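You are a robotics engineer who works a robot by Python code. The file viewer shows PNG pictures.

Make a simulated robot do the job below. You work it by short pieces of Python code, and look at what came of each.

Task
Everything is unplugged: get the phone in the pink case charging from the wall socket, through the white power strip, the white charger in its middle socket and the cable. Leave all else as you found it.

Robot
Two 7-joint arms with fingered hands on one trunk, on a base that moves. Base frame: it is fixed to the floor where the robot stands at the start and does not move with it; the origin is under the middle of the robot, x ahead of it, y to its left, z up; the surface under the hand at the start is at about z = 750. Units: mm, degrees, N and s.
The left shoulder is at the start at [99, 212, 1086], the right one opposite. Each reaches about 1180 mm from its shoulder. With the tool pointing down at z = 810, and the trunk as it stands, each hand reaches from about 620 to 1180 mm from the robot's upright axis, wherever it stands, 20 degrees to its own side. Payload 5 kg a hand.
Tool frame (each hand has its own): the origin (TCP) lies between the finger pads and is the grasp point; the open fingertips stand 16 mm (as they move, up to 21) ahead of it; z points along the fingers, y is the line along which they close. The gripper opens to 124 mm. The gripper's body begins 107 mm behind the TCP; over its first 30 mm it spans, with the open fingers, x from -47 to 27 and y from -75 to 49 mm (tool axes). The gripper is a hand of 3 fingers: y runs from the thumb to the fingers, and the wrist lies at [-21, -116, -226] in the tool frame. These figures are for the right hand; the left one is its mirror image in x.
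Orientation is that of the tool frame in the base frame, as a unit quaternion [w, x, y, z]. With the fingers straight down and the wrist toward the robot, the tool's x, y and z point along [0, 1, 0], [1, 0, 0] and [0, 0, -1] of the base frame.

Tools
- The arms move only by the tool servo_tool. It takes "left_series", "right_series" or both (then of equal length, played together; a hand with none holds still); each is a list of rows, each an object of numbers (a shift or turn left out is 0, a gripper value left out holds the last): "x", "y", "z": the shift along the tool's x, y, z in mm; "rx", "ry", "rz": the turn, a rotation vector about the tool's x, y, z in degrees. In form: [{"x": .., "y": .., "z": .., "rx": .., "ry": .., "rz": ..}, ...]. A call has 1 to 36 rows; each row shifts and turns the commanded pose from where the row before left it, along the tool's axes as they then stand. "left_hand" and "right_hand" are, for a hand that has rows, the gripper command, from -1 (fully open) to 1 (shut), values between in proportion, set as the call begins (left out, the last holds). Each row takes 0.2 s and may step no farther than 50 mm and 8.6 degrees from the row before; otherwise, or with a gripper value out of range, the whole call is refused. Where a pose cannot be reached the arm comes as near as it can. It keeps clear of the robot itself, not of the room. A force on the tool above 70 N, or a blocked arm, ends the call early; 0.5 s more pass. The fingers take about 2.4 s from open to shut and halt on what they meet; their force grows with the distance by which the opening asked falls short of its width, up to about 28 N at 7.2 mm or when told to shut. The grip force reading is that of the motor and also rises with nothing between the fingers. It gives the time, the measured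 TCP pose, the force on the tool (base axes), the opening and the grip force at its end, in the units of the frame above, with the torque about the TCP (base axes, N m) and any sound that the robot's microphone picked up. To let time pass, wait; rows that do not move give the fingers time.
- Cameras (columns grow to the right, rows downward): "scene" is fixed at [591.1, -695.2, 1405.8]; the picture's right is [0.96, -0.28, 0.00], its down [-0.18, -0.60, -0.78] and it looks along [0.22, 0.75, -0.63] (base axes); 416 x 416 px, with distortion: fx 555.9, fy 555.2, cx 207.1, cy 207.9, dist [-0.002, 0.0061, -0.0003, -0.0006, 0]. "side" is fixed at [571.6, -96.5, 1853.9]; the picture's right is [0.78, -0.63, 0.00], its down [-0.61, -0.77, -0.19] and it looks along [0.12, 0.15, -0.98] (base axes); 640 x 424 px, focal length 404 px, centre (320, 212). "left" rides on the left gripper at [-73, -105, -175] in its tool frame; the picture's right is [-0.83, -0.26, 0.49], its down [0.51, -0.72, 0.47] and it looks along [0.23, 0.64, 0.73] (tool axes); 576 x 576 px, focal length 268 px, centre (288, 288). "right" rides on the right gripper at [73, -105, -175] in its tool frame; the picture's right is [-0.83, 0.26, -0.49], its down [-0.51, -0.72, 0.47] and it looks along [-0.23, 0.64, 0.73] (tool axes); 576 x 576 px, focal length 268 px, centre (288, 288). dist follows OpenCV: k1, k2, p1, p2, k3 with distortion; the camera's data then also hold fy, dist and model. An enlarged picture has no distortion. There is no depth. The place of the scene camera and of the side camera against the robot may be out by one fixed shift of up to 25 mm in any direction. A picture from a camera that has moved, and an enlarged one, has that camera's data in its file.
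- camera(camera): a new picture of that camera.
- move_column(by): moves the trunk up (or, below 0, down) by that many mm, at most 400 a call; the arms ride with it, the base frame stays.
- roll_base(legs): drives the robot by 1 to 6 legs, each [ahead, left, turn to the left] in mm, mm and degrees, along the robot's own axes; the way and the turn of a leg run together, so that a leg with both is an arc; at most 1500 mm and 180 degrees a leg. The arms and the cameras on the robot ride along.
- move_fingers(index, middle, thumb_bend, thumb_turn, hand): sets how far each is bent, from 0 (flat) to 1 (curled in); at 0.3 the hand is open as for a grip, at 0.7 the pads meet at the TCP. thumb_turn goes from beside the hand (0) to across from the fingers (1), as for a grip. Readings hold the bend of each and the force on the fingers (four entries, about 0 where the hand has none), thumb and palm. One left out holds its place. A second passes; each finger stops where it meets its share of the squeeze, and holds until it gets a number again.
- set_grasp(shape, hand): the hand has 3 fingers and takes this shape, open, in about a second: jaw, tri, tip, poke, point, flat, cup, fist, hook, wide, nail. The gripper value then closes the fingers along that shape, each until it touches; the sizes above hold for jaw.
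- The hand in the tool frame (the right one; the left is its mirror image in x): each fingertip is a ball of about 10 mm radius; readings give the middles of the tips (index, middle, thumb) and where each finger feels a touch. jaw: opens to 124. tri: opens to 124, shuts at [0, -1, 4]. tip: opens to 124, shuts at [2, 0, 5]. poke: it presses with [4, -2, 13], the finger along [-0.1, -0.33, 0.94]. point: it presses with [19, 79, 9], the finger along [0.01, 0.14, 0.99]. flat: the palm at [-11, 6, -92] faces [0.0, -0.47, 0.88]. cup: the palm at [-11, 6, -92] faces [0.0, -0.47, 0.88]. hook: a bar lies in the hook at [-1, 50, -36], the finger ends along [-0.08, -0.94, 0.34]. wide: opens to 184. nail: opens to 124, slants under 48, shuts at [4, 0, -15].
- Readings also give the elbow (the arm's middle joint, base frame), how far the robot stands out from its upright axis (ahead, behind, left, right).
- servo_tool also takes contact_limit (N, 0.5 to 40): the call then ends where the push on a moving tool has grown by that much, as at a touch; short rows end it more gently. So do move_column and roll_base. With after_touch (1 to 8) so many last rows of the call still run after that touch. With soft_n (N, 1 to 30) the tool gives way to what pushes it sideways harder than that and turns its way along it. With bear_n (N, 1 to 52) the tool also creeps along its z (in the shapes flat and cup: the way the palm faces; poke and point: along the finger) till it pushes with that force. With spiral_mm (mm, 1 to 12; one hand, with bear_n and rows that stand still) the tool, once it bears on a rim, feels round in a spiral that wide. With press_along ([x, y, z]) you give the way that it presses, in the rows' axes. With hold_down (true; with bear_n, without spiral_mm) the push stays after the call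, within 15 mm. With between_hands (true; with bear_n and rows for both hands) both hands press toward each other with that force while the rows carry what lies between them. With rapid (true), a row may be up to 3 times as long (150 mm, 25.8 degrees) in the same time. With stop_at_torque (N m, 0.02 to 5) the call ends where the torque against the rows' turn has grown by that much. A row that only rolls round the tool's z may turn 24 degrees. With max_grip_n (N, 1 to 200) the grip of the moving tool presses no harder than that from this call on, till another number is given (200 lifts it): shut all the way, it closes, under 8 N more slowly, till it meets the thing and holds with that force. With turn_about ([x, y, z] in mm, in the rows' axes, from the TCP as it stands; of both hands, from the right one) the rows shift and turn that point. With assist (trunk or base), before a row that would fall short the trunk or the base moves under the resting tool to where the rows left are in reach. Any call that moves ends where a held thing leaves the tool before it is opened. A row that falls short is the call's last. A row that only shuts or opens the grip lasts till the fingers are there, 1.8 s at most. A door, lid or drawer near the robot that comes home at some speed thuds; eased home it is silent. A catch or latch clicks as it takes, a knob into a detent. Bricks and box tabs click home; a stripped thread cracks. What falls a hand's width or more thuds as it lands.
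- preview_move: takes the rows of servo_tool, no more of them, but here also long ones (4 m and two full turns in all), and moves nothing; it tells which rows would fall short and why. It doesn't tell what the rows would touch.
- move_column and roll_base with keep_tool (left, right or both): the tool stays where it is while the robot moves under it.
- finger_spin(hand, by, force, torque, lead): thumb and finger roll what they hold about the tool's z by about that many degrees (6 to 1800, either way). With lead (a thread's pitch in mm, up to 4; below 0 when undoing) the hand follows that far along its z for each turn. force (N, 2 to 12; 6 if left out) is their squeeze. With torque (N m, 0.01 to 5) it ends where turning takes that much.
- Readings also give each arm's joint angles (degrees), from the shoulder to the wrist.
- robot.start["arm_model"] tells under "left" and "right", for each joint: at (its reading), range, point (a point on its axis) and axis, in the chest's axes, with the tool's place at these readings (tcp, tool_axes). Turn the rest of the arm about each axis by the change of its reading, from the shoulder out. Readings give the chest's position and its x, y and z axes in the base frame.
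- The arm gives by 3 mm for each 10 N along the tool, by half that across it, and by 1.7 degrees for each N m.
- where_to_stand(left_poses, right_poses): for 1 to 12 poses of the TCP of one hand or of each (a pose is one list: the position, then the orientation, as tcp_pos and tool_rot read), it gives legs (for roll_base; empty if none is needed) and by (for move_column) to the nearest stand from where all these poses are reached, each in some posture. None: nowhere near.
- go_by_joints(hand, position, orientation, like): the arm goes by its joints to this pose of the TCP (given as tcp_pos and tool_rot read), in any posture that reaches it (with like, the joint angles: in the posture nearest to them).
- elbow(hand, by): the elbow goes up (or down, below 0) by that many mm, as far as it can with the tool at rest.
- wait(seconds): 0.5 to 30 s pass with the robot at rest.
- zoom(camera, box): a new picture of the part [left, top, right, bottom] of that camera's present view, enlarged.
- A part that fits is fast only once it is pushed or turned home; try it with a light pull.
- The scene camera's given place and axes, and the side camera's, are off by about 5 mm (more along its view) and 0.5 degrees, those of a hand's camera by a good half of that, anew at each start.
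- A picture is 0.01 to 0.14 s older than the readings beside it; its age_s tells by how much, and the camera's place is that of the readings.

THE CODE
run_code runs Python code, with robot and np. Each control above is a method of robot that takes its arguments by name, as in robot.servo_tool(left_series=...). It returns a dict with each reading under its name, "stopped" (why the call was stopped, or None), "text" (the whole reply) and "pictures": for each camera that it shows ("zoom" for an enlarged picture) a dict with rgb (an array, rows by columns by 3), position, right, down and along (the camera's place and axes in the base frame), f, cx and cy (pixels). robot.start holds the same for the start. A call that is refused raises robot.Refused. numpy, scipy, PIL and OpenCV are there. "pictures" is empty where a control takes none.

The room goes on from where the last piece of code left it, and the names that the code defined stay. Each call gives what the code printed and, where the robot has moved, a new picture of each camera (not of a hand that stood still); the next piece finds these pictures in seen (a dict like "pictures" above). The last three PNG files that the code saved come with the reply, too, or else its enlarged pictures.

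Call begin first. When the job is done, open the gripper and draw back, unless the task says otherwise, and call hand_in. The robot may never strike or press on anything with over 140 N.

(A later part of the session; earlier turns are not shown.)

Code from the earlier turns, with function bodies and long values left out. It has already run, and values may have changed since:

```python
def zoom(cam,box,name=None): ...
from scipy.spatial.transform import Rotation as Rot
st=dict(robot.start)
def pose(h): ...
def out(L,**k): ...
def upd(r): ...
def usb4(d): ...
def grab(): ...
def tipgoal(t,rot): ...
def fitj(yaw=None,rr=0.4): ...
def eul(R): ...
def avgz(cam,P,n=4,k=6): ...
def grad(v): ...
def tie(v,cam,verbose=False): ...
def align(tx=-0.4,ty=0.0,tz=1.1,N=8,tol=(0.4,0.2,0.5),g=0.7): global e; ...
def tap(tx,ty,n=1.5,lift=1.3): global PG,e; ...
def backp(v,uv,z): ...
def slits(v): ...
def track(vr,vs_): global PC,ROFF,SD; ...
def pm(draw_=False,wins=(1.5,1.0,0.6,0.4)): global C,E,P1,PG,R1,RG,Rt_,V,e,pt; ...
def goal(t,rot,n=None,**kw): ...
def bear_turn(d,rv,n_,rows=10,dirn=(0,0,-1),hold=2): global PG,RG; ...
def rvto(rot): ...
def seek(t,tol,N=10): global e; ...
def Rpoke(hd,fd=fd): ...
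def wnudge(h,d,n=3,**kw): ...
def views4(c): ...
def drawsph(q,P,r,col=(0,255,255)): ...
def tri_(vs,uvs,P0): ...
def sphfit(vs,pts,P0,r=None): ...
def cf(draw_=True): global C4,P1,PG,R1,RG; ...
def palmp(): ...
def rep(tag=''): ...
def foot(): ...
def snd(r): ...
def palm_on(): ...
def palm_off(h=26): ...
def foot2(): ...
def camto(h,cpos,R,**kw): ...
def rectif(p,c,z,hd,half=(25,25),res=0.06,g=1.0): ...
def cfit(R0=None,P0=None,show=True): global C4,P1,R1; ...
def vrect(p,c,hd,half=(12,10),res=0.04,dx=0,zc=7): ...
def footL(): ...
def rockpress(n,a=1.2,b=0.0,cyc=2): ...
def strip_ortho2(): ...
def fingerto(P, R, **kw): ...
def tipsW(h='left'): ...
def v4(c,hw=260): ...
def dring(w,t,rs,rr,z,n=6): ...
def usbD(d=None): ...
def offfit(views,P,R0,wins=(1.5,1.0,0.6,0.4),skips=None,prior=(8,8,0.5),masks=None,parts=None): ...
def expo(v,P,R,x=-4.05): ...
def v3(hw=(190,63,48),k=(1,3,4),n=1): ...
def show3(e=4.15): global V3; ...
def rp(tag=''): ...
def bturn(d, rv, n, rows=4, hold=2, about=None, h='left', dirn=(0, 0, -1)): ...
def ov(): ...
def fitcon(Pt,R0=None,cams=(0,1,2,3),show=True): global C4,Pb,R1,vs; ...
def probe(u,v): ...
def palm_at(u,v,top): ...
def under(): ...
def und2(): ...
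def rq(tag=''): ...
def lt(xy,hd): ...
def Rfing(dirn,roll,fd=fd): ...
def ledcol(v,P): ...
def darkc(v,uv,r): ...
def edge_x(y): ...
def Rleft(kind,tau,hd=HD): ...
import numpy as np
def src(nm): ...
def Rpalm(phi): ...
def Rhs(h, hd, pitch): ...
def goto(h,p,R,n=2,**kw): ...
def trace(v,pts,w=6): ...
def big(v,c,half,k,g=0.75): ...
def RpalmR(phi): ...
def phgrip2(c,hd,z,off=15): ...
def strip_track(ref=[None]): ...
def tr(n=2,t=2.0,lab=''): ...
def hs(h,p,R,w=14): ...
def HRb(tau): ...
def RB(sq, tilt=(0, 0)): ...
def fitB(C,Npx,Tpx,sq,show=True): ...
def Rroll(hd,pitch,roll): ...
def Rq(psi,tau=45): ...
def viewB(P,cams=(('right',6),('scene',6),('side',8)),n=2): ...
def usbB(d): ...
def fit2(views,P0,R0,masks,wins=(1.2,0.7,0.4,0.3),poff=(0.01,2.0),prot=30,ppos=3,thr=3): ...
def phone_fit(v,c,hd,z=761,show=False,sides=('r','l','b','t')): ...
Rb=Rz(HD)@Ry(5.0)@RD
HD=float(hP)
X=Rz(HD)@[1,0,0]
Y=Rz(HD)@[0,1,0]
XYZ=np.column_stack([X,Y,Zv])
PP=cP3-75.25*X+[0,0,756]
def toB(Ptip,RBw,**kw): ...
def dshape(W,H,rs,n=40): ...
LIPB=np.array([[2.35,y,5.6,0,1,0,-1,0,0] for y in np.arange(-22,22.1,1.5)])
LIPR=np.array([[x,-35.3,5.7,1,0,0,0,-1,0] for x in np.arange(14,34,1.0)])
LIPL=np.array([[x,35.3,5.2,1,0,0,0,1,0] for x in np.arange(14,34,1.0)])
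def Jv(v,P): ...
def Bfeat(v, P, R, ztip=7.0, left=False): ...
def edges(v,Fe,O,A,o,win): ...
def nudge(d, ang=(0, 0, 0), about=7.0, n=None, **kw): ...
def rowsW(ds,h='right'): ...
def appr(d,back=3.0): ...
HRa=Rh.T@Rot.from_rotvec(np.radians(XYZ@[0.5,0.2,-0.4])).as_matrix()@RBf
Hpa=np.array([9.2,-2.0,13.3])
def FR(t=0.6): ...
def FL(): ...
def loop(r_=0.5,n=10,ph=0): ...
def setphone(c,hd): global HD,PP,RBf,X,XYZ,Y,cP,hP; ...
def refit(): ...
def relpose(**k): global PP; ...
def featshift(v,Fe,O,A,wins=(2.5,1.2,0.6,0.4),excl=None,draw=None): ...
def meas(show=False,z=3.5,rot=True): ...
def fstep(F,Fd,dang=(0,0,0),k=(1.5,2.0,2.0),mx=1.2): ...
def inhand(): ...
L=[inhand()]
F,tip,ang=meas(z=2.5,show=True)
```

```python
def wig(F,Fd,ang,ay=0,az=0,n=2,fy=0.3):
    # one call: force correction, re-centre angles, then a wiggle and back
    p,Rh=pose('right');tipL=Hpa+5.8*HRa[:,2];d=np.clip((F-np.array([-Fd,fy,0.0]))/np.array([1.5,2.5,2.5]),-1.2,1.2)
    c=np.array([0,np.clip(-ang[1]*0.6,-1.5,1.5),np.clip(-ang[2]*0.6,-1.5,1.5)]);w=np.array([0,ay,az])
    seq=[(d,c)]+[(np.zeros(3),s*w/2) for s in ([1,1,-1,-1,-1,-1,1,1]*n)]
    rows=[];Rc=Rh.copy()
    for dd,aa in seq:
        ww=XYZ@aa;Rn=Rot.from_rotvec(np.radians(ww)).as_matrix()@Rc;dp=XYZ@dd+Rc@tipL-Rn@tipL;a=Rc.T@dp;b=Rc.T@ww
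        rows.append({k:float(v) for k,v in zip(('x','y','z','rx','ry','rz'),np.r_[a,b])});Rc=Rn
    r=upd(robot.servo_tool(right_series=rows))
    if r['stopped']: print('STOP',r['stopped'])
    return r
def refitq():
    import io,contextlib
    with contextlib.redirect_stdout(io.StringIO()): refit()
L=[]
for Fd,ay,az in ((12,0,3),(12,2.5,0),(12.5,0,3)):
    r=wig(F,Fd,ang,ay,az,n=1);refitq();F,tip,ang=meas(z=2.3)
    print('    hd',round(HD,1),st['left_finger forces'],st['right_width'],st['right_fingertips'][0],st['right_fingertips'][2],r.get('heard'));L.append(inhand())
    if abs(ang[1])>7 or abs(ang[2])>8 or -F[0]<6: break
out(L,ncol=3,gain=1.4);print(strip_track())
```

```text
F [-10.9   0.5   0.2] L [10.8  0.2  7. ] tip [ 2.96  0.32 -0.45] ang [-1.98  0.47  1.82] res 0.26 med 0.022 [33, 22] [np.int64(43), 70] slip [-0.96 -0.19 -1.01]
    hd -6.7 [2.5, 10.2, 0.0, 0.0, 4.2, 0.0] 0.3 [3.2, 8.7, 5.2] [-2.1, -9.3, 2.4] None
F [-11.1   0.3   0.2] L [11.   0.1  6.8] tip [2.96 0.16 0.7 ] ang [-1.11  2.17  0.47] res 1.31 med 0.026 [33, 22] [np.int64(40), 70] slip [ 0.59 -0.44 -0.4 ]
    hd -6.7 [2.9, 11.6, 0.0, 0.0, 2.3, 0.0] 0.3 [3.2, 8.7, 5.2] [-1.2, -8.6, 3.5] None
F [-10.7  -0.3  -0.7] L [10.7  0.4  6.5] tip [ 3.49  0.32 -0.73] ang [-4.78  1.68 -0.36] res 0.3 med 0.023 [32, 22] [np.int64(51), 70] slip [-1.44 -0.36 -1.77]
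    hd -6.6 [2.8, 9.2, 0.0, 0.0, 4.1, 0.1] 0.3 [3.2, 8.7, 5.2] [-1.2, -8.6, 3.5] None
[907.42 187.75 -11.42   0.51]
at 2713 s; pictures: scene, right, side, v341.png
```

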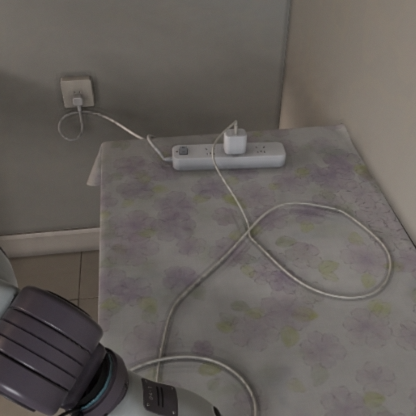

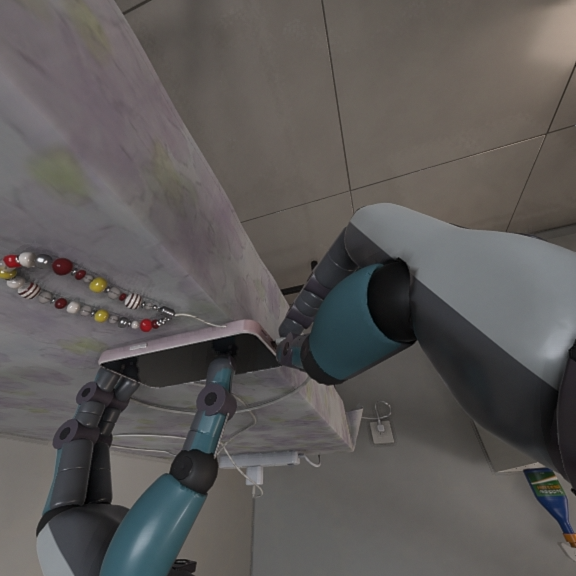

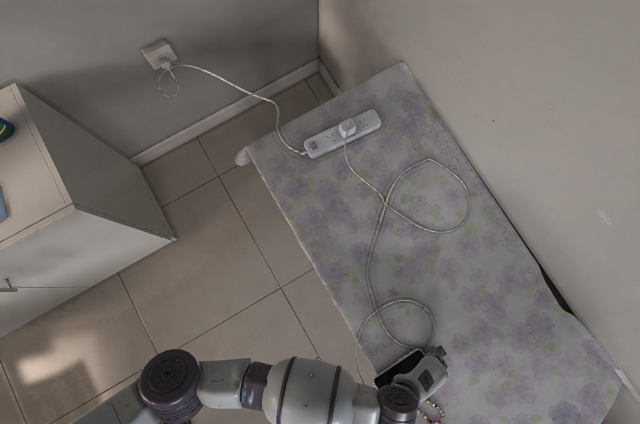

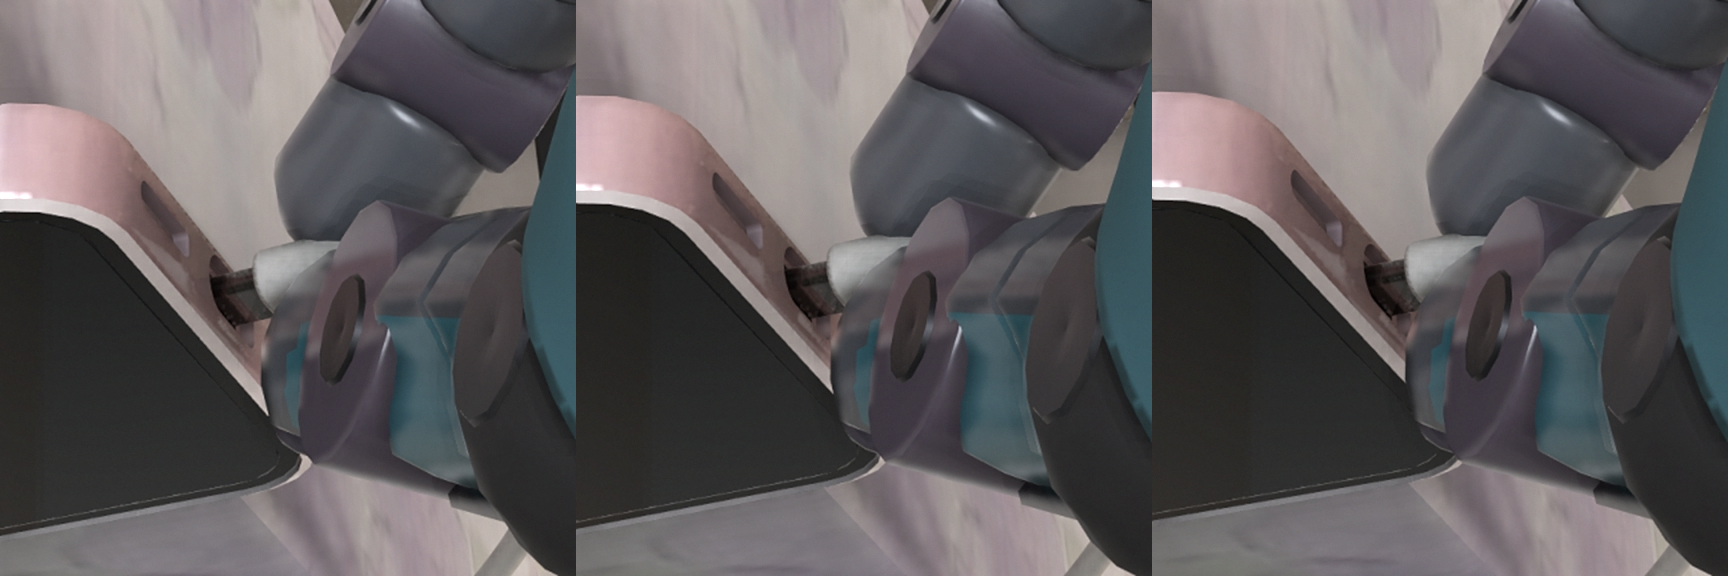

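```python
def gapimg():
    b=avgz('left',PP+X*4,n=2,k=3.6);o,_,_=featshift(b,np.vstack([LIPB,LIPR,LIPL]),PP,XYZ,wins=(3.5,0,0.6,0.4))
    b2=dict(b,cx=b['cx']+o[0],cy=b['cy']+o[1]);im=rectif(b2,PP-X*6,PP[2]+1.15,HD,half=(12,12),res=0.05,g=1.7)
    for x in range(-16,6,2): im[int((6-x)/0.05),::8]=(255,0,0) if x else (0,255,0)
    return im
L=[]
for i in range(4):
    r=wig(F,12.5,np.zeros(3),0,3,n=1);refitq();F=FR(0.6)
    print('F',np.round(F,1),'hd',round(HD,1),st['left_finger forces'],st['right_width'],st['right_fingertips'][0],st['right_fingertips'][2],r.get('heard'));L.append(gapimg())
    if -F[0]<6 or r.get('heard'): break
L.append(inhand());out(L,ncol=3);print(strip_track())
```

```text
F [-13.6   0.    0.7] hd -6.3 [3.8, 9.8, 0.1, 0.0, 4.1, 0.0] 0.3 [3.2, 8.7, 5.2] [-1.2, -8.6, 3.5] None
F [-11.6  -0.    0.6] hd -6.4 [4.0, 9.5, 0.1, 0.0, 5.5, 0.0] 0.3 [3.2, 8.7, 5.2] [-1.2, -8.6, 3.5] None
F [-11.9   0.7   1.2] hd -6.3 [4.0, 9.4, 0.0, 0.0, 4.2, 0.0] 0.3 [3.2, 8.7, 5.2] [-1.2, -8.6, 3.5] None
F [-11.   -0.3   0.5] hd -6.5 [3.2, 9.1, 0.0, 0.0, 4.8, 0.1] 0.3 [3.2, 8.7, 5.2] [-1.2, -8.6, 3.5] None
[907.61 187.28 -11.66   0.5 ]
at 2724 s; pictures: scene, side, v342.png
```

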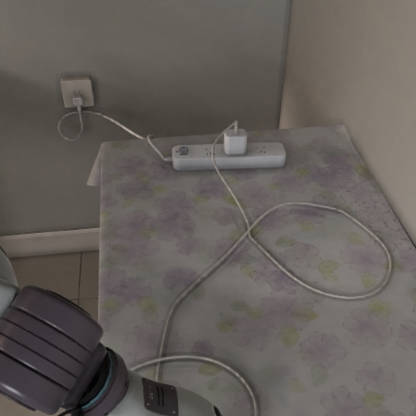

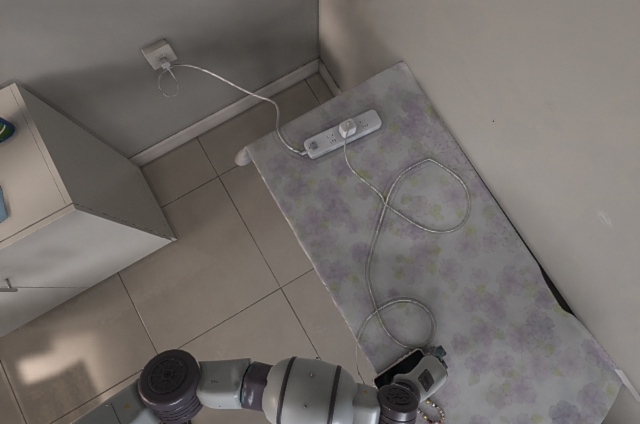

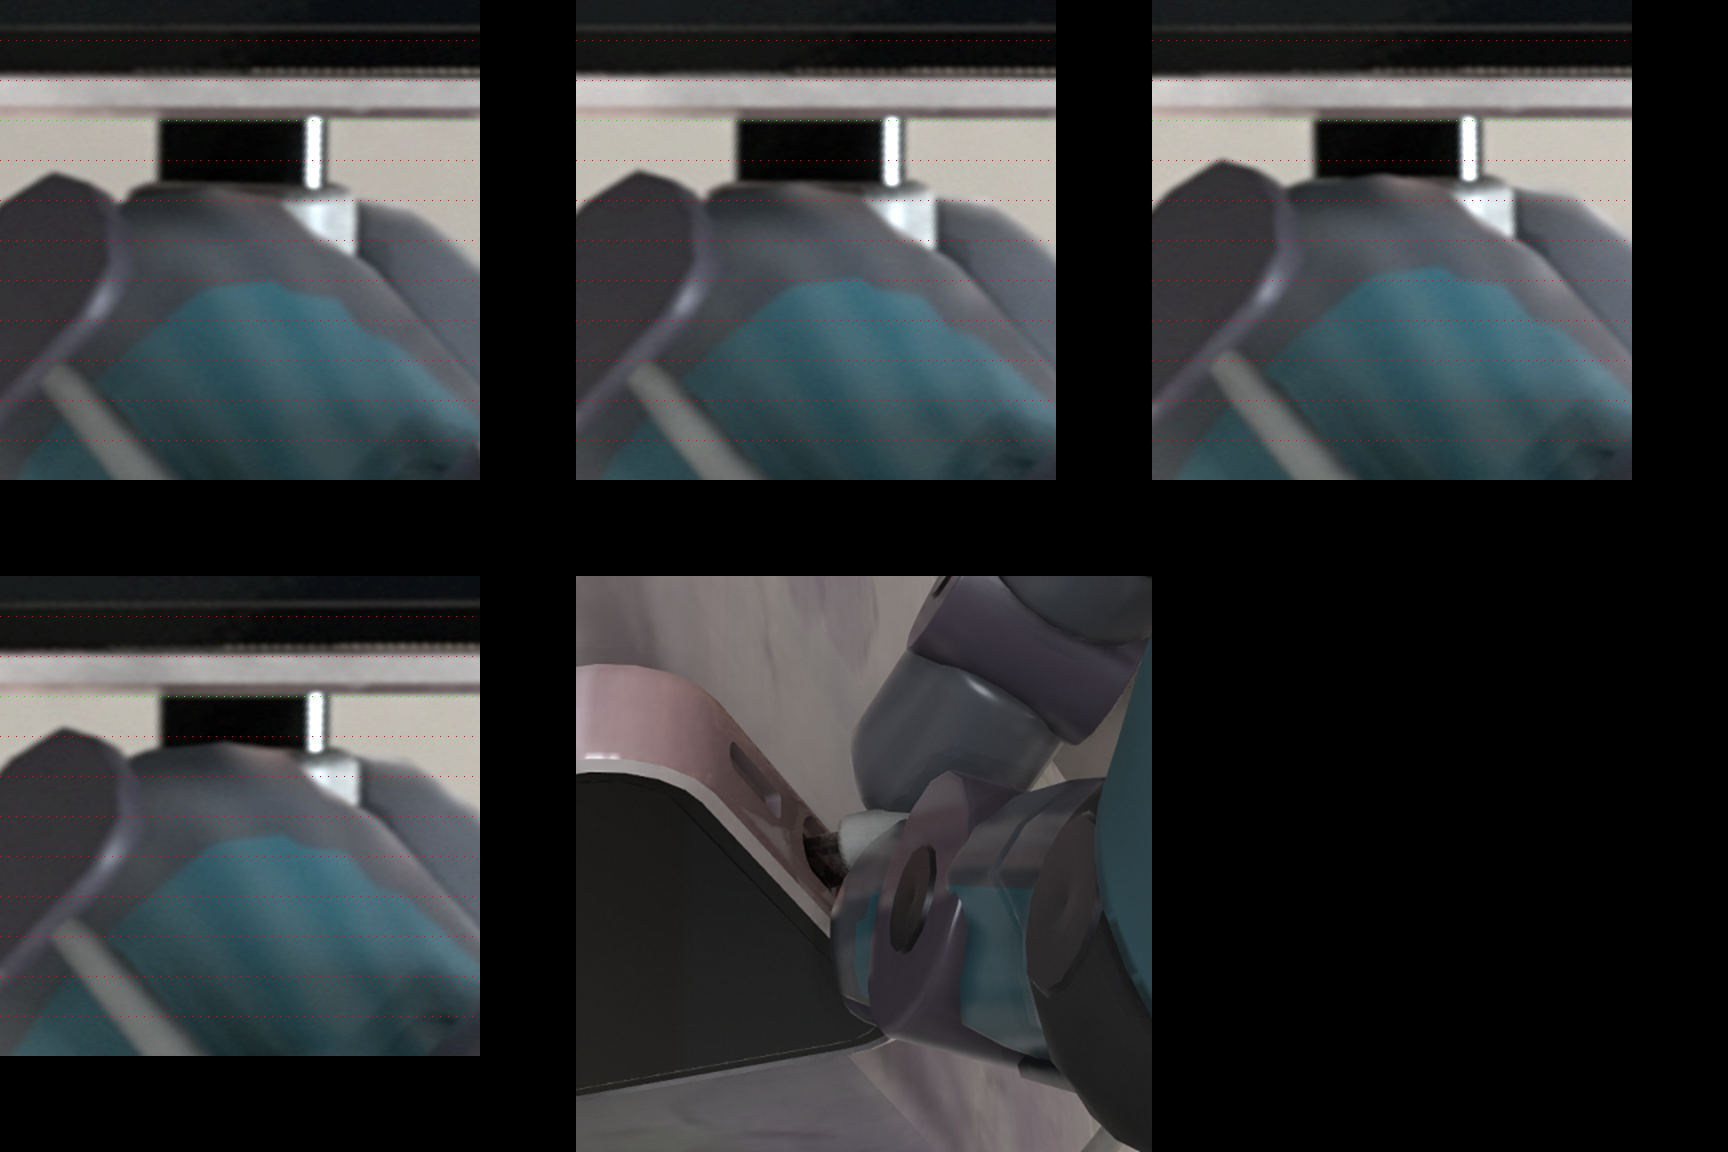

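```python
L=[]
for i in range(4):
    r=wig(F,13,np.zeros(3),0,3.2,n=1);refitq();F=FR(0.6)
    print('F',np.round(F,1),'hd',round(HD,1),st['left_finger forces'],st['right_width'],st['right_fingertips'][0],st['right_fingertips'][2],r.get('heard'));L.append(gapimg())
    if -F[0]<6 or r.get('heard'): break
L.append(inhand());out(L,ncol=3);print(strip_track())
```

```text
F [-10.8  -0.   -1.2] hd -6.3 [2.9, 8.2, 0.1, 0.0, 5.6, 0.0] 0.3 [3.2, 8.7, 5.2] [-1.2, -8.6, 3.5] None
F [-12.5  -0.7   1.1] hd -6.3 [3.8, 8.8, 0.0, 0.0, 4.2, 0.0] 0.3 [3.2, 8.7, 5.2] [-1.8, -8.7, 2.7] None
F [-10.7  -0.3   0.1] hd -6.4 [3.8, 9.5, 0.0, 0.1, 4.0, 0.0] 0.3 [3.2, 8.7, 5.2] [-1.8, -8.7, 2.7] None
   >> ['heard: snap'] 2735.2
F [-11.6  -0.3  -1.4] hd -6.4 [3.7, 9.9, 0.1, 0.0, 4.1, 0.1] 0.3 [3.2, 8.7, 5.2] [-1.8, -8.7, 2.7] snap
[907.63 186.33 -12.05   0.52]
at 2736 s; pictures: scene, side, v343.png
```

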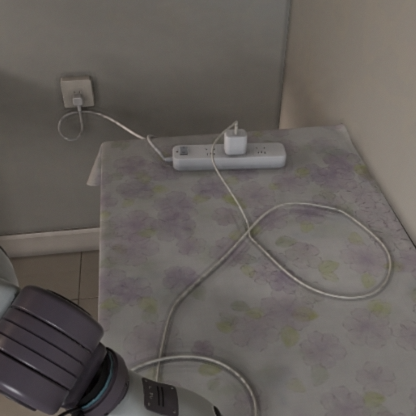

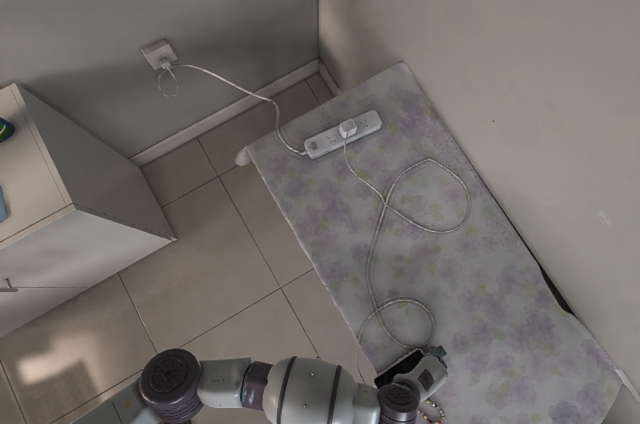

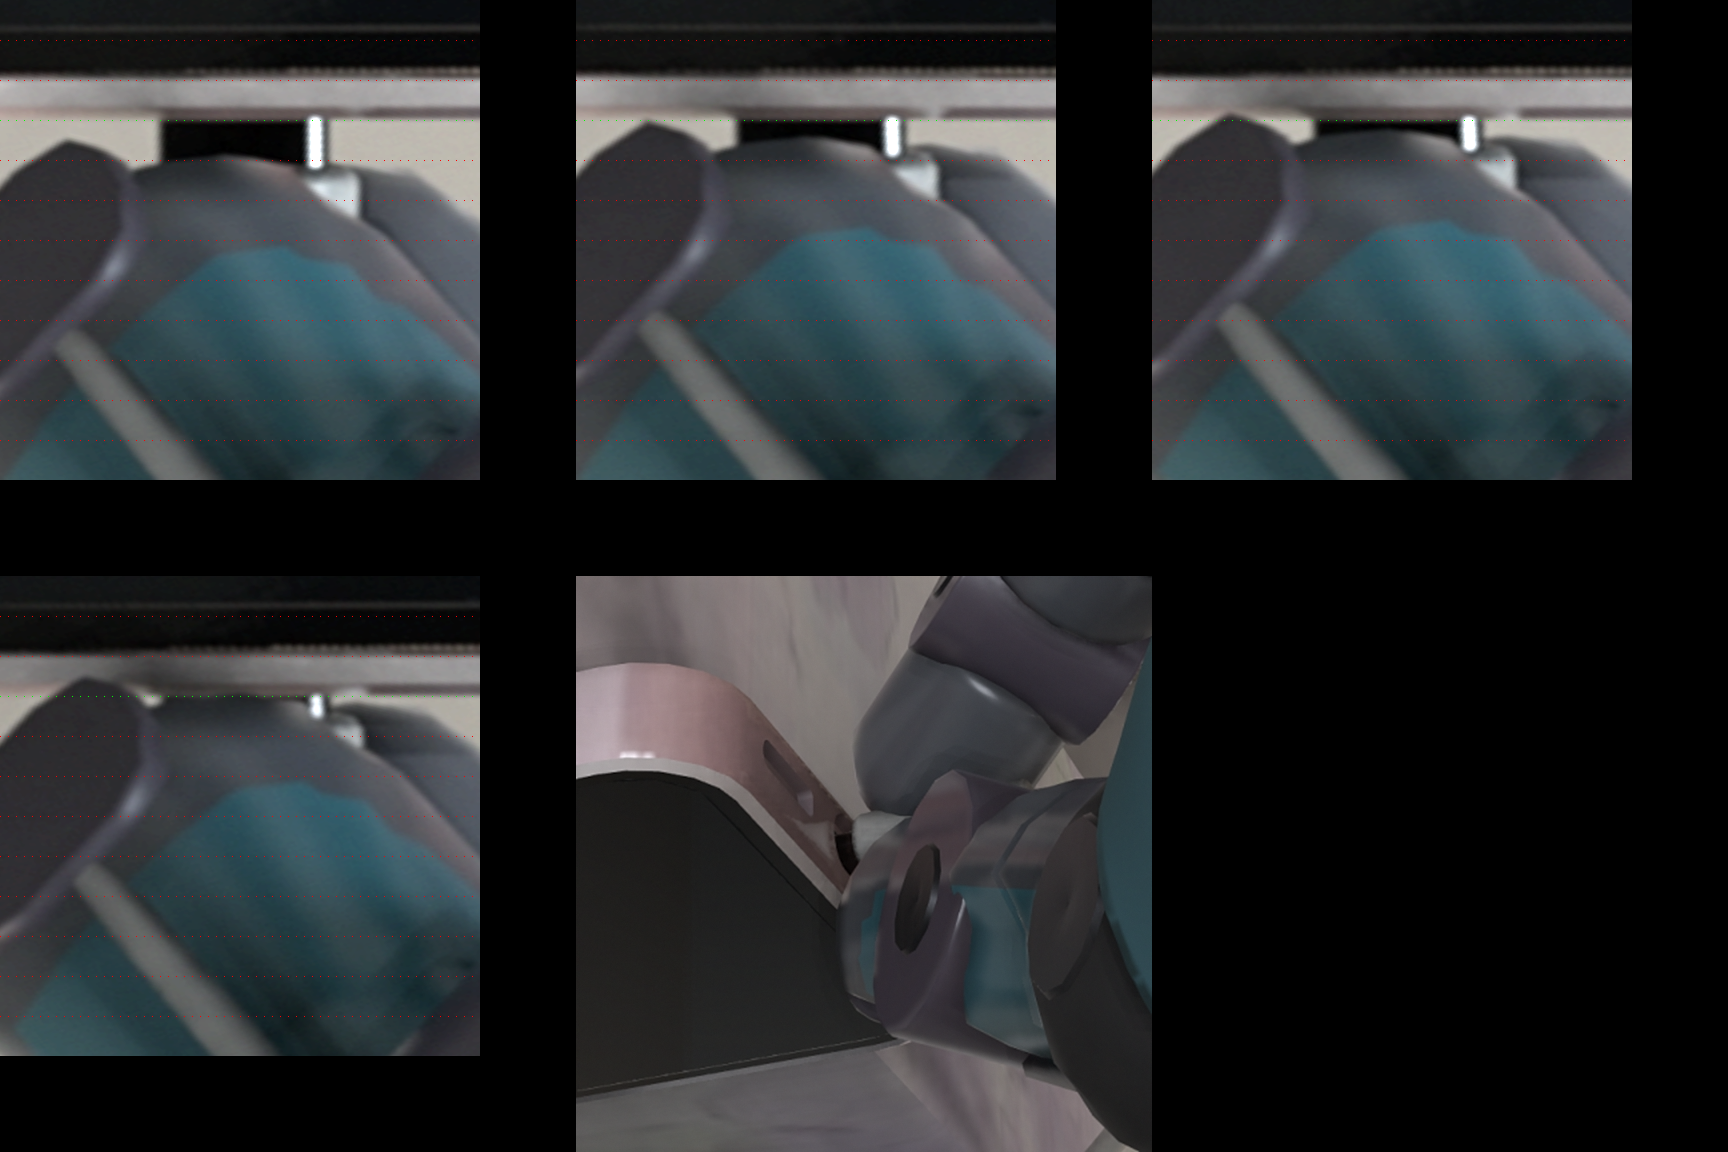

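```python
import time, inspect
from PIL import Image
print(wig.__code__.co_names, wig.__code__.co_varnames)
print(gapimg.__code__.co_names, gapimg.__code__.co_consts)
a=robot.camera(camera='left')['pictures']['left']
b=robot.camera(camera='right')['pictures']['right']
Image.fromarray(np.hstack([a['rgb'],b['rgb']])).save('lr.png')
gapimg()
for k in ['right_tcp_pos','right_tool_rot','right_ft_force','right_width','right_fingertips','left_tcp_pos','left_ft_force','left_fingertips']: print(k,st[k])
```

```text
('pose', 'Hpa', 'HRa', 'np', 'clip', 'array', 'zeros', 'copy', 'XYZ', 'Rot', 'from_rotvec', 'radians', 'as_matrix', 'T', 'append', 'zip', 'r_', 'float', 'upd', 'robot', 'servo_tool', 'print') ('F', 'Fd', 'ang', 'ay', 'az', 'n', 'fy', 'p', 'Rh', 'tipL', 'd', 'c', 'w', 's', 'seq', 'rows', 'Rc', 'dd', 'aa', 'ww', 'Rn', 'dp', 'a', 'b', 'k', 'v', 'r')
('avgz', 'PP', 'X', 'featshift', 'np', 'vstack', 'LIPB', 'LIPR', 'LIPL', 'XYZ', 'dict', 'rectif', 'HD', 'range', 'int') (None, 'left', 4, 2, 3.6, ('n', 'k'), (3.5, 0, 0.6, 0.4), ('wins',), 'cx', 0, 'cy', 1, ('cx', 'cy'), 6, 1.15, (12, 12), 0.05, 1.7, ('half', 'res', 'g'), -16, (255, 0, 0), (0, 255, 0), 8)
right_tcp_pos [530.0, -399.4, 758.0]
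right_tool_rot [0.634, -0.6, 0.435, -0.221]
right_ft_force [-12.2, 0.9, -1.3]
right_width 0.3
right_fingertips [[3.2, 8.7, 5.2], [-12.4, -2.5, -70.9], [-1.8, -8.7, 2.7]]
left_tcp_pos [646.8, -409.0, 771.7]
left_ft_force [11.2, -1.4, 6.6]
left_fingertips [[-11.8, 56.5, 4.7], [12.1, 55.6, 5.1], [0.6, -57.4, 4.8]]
at 2736 s; pictures: lr.png
```

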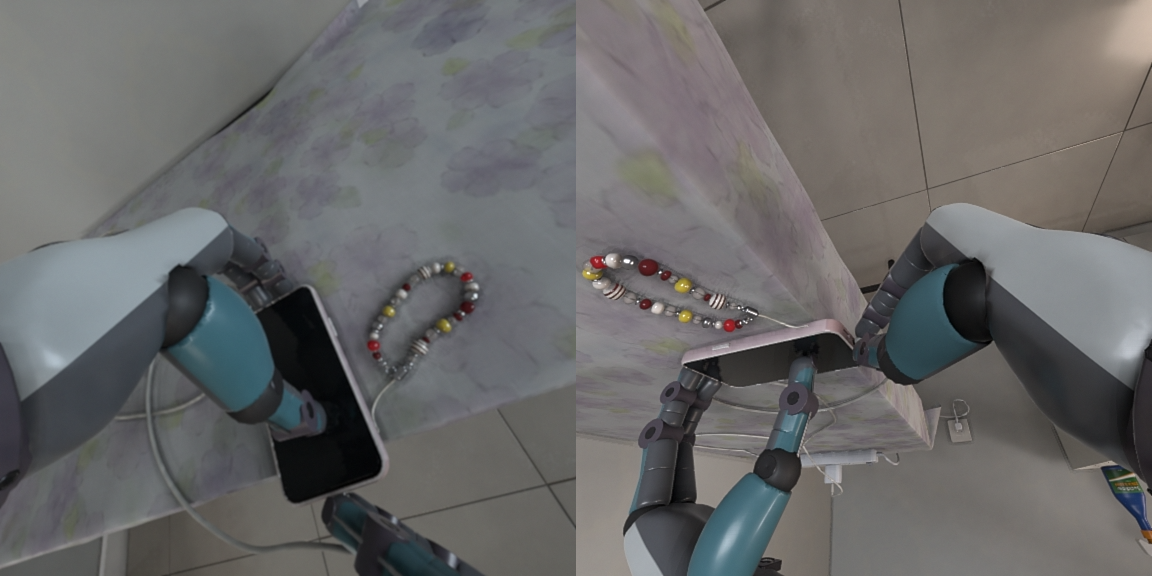

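```python
g0=gapimg()
print(type(g0), getattr(g0,'shape',None))
z1=robot.zoom(camera='right',box=[240,310,320,390])['pictures']['zoom']['rgb']
z2=robot.zoom(camera='left',box=[300,460,380,540])['pictures']['zoom']['rgb']
print(z1.shape,z2.shape)
Image.fromarray(np.hstack([z1,z2])).save('z.png')
if g0 is not None: Image.fromarray(np.asarray(g0).astype('uint8')).save('g0.png')
```

```text
<class 'numpy.ndarray'> (480, 480, 3)
(576, 576, 3) (576, 576, 3)
at 2736 s; pictures: z.png, g0.png
```

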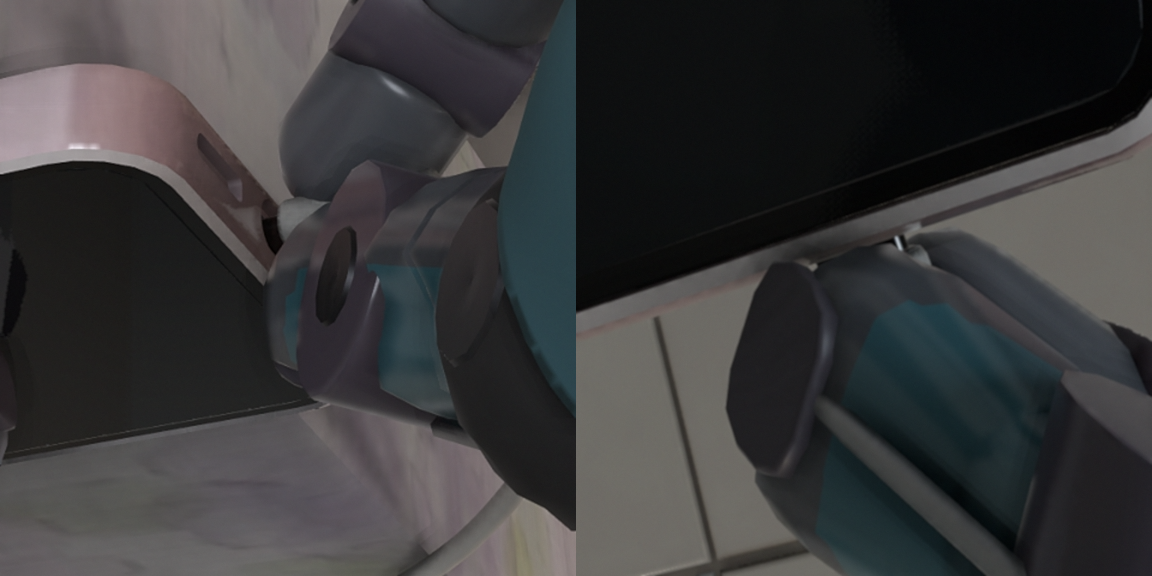

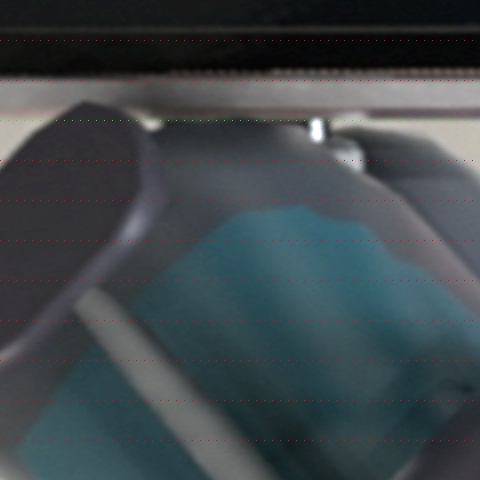

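```python
F=FR(); print(F)
wig(F,13,np.zeros(3),0,3.2,n=1)
F=FR(); print(F, st.get('heard'))
g1=gapimg()
z1=robot.zoom(camera='right',box=[240,310,320,390])['pictures']['zoom']['rgb']
Image.fromarray(np.hstack([g0,g1,np.asarray(Image.fromarray(z1).resize((480,480)))]).astype('uint8')).save('g.png')
print(st['right_width'],st['right_fingertips'])
```

```text
[-11.29  -0.12  -1.32]
[-13.3   -0.33   0.47] snap
0.3 [[3.2, 8.7, 5.2], [-12.4, -2.5, -70.9], [-1.8, -8.7, 2.7]]
at 2739 s; pictures: scene, side, g.png
```

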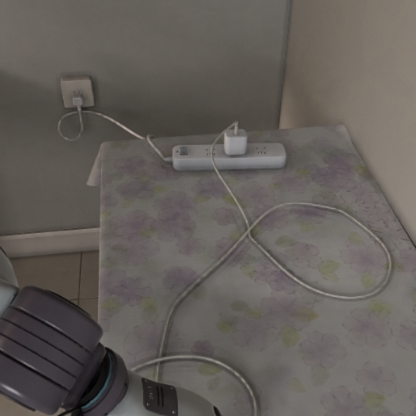

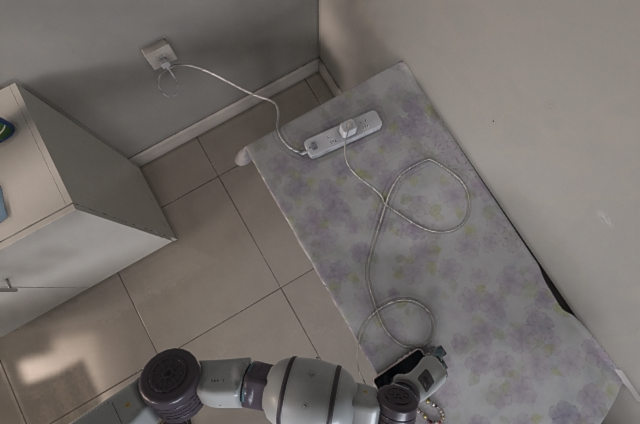

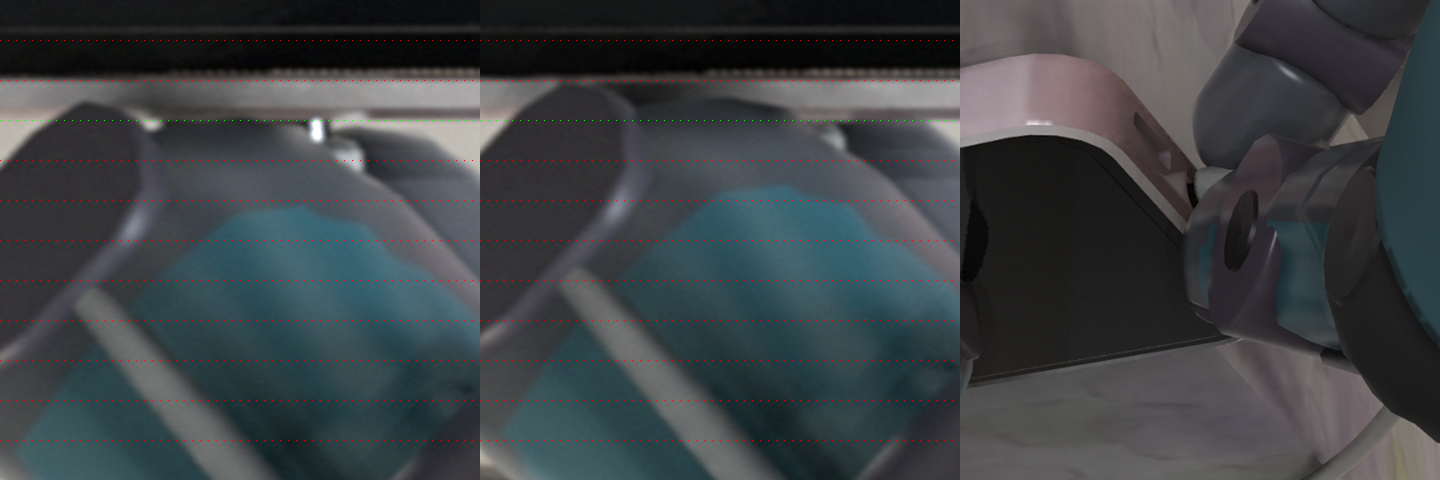

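```python
st['heard']=None
wig(F,13,np.zeros(3),0,2.5,n=1)
F=FR(); print(F, st.get('heard'))
g2=gapimg()
z1=robot.zoom(camera='right',box=[255,315,305,365])['pictures']['zoom']['rgb']
Image.fromarray(np.hstack([g1,g2,np.asarray(Image.fromarray(z1).resize((480,480)))]).astype('uint8')).save('g.png')
print(st['right_width'],st['right_fingertips'], st['right_touch'])
```

```text
[-12.45  -0.38  -0.28] None
0.3 [[3.2, 8.7, 5.2], [-12.4, -2.5, -70.9], [-1.8, -8.7, 2.7]] [[2.1, 3.5, 4.6], None, [-0.2, -2.2, 3.7]]
at 2742 s; pictures: scene, side, g.png
```

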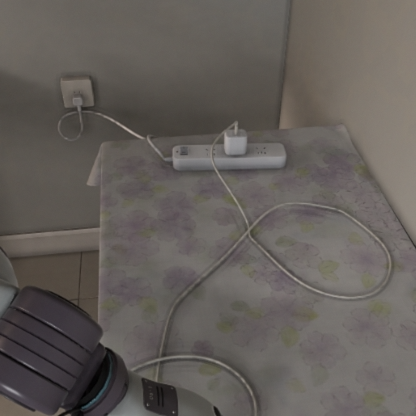

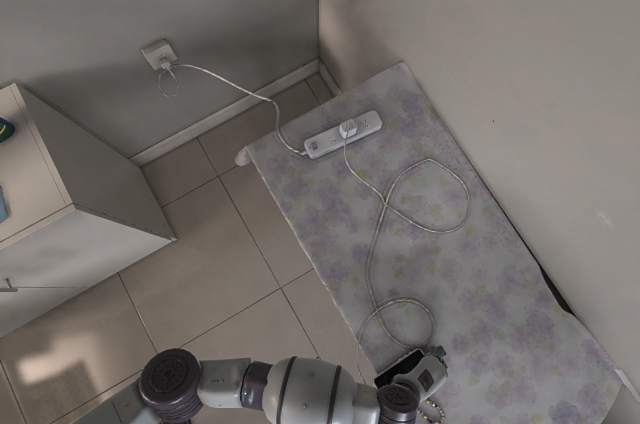

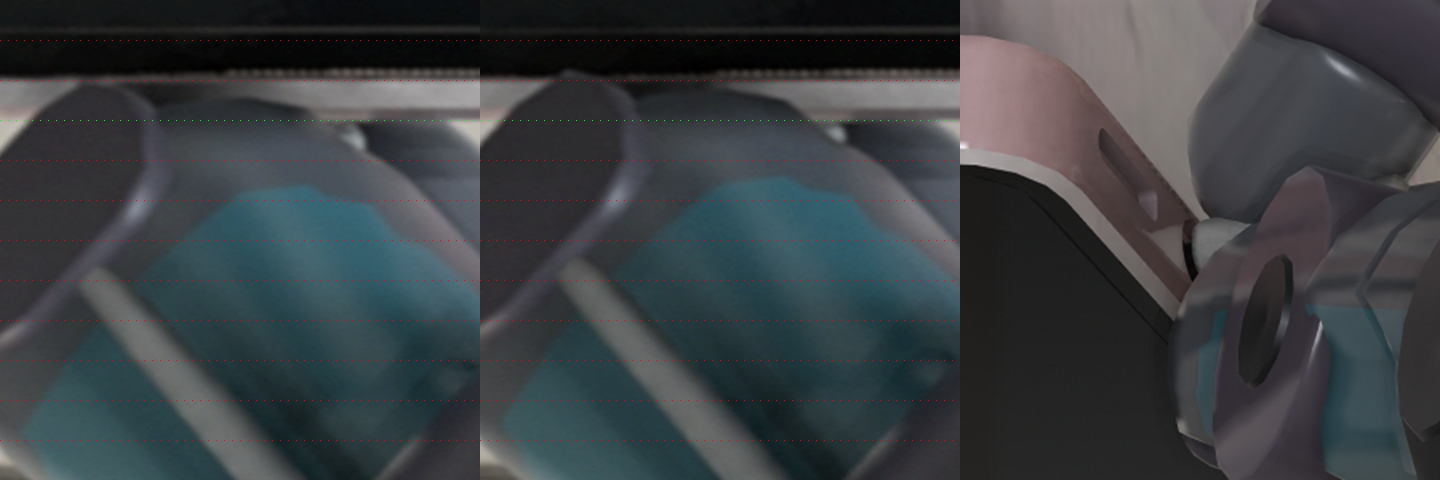

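```python
print(X,Y)
r=robot.servo_tool(right_series=rowsW([-1.2*X]+[np.zeros(3)]*2)); upd(r)
print(FR())
r=robot.servo_tool(right_series=[{}]*5,right_hand=0.68); upd(r)
print(FR(), st['right_width'], st['right_touch'], st['right_finger forces'], tipsW('right'))
g3=gapimg()
z1=robot.zoom(camera='right',box=[245,305,315,375])['pictures']['zoom']['rgb']
Image.fromarray(np.hstack([g2,g3,np.asarray(Image.fromarray(z1).resize((480,480)))]).astype('uint8')).save('g.png')
```

```text
[ 0.99 -0.11  0.  ] [0.11 0.99 0.  ]
[-8.9   0.12 -1.59]
[ 0.18 -0.16  0.37] 20.2 [[2.2, 3.9, 4.8], None, [-0.3, -1.9, 4.4]] [0.0, 0.1, 0.0, 0.1, 0.1, 0.0] [[ 535.19 -395.42  738.65]
 [ 483.   -423.74  772.06]
 [ 542.89 -402.06  779.47]]
at 2746 s; pictures: scene, right, left, side, g.png
```

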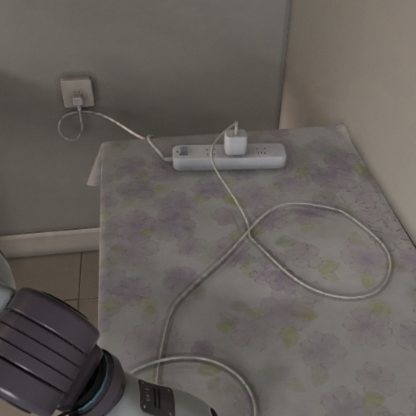

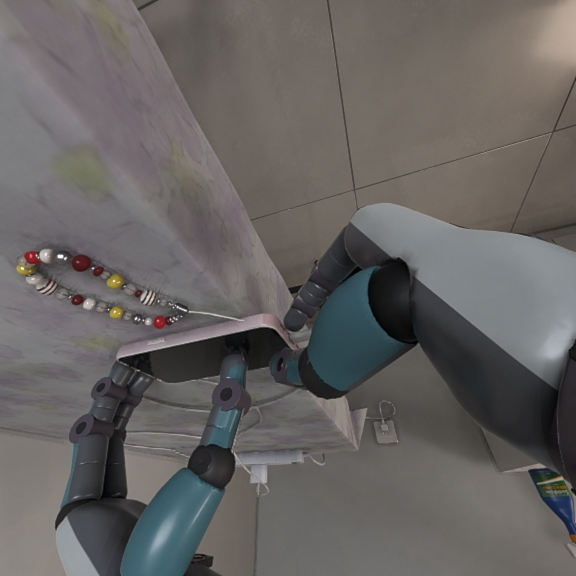

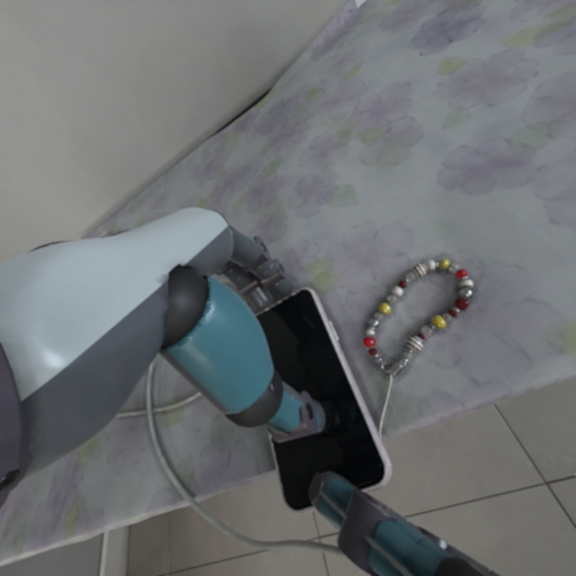

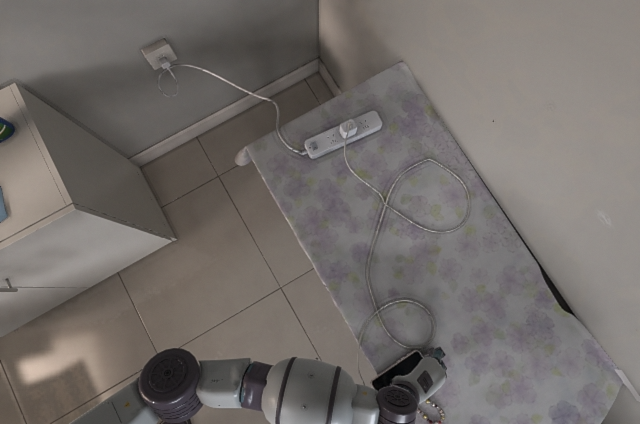

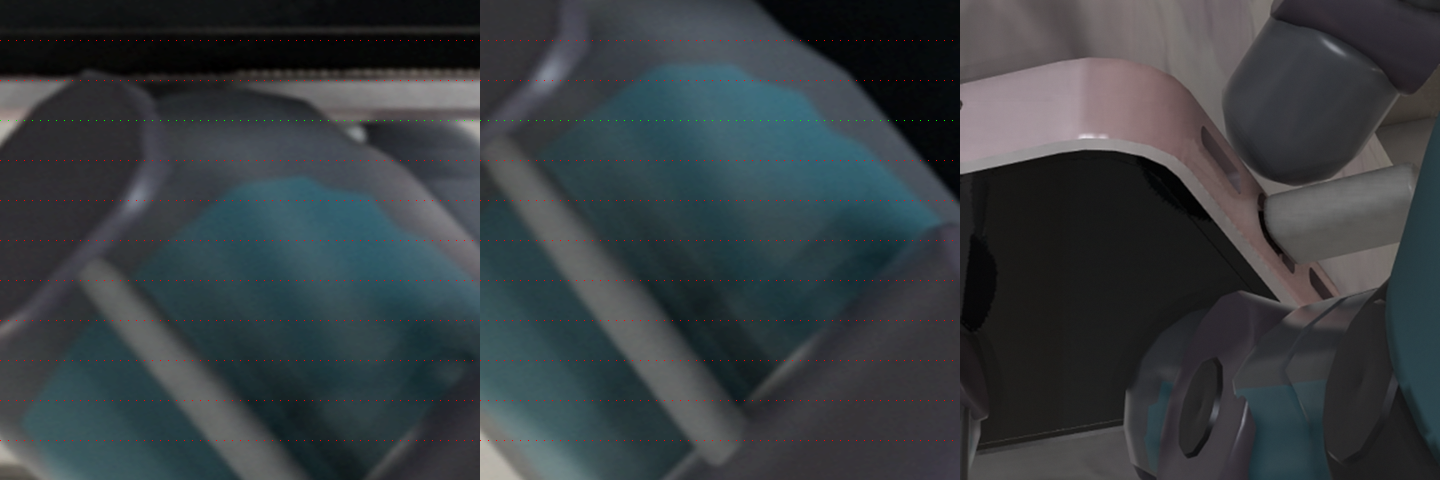

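```python
p,Rh=pose('right'); print(p,Rh)
r=robot.servo_tool(right_series=[{'z':-8}]*3+[{'z':-15}]*3,contact_limit=4); upd(r)
print(r['stopped'],st['right_tcp_pos'])
z1=robot.zoom(camera='left',box=[270,440,390,560])['pictures']['zoom']['rgb']
z2=robot.zoom(camera='left',box=[220,280,440,500])['pictures']['zoom']['rgb']
Image.fromarray(np.hstack([z1,z2]).astype('uint8')).save('g.png')
```

```text
[ 534.8 -400.2  759.1] [[ 0.52 -0.23  0.82]
 [-0.81  0.18  0.56]
 [-0.28 -0.96 -0.1 ]]
None [478.2, -439.2, 764.0]
at 2750 s; pictures: scene, right, side, g.png
```

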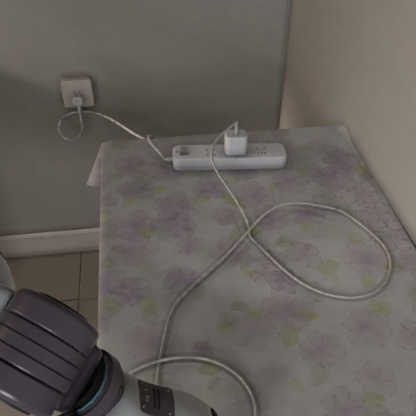

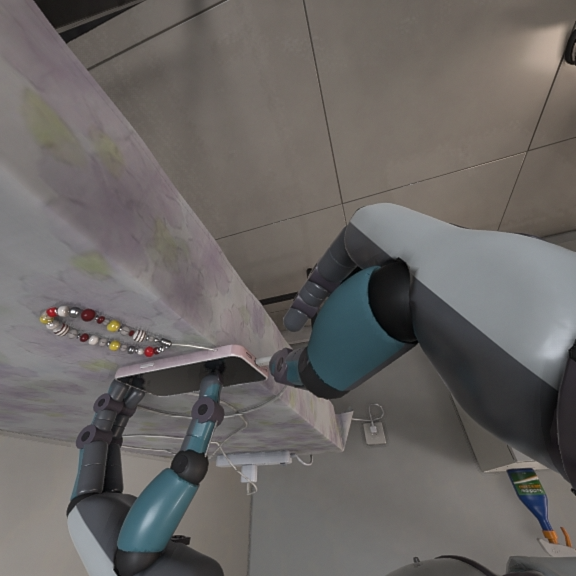

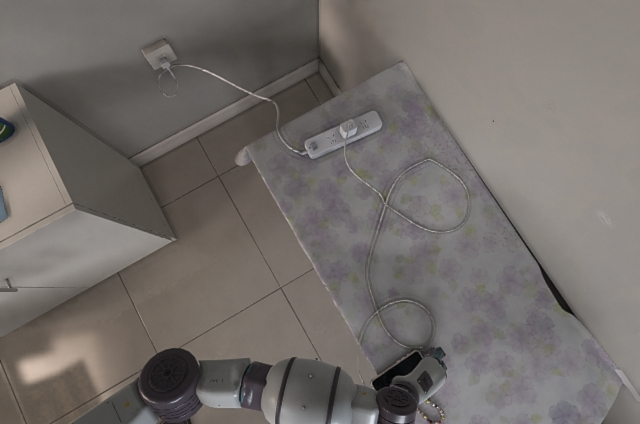

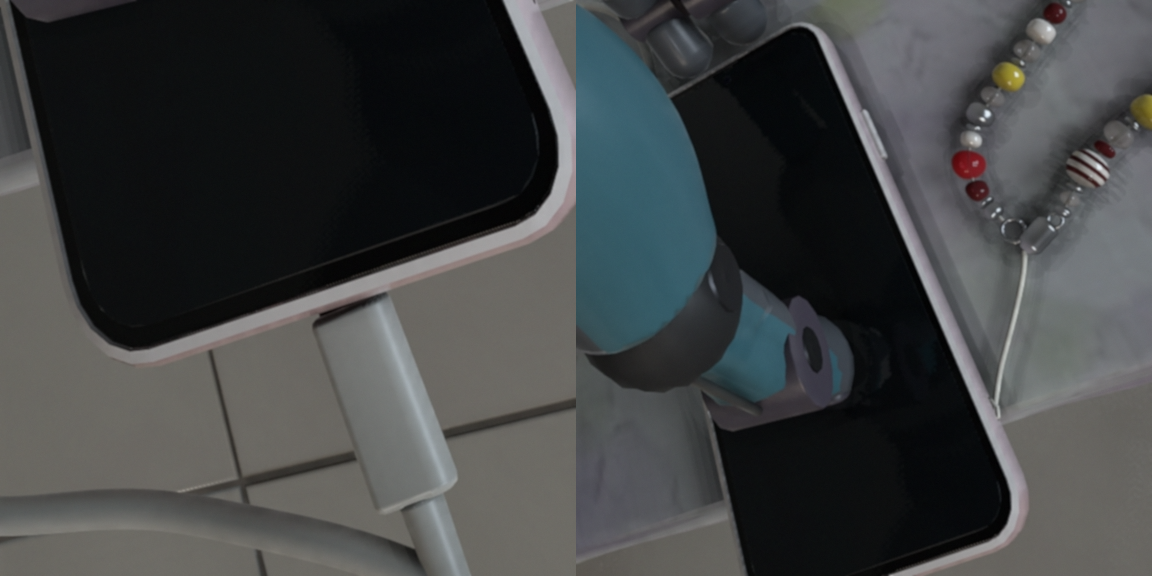

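```python
r=robot.servo_tool(right_series=[{'z':-20}]*3,contact_limit=6); upd(r)
print(r['stopped'],st['right_tcp_pos'],st['right_joint angles'])
print(FL(), st['left_tcp_pos'], st['left_finger forces'])
r=robot.servo_tool(left_series=rowsW([np.array([0.3,0,1.5])]*4+[np.array([1,0,5])]*3+[np.array([0,0,15])]*4,'left')); upd(r)
print(r['stopped'],st['left_tcp_pos'],st['left_joint angles'])
```

```text
None [429.6, -472.9, 772.6] [113.5, 67.1, -111.8, 116.9, 53.6, -17.0, -136.6]
[-1.59  0.11  8.6 ] [643.9, -409.5, 771.1] [0.0, 4.1, 0.0, 0.0, 3.6, 0.0]
None [646.9, -409.7, 847.0] [102.2, 2.5, -61.1, 60.9, 35.6, -79.5, 44.7]
at 2755 s; pictures: scene, right, left, side
```

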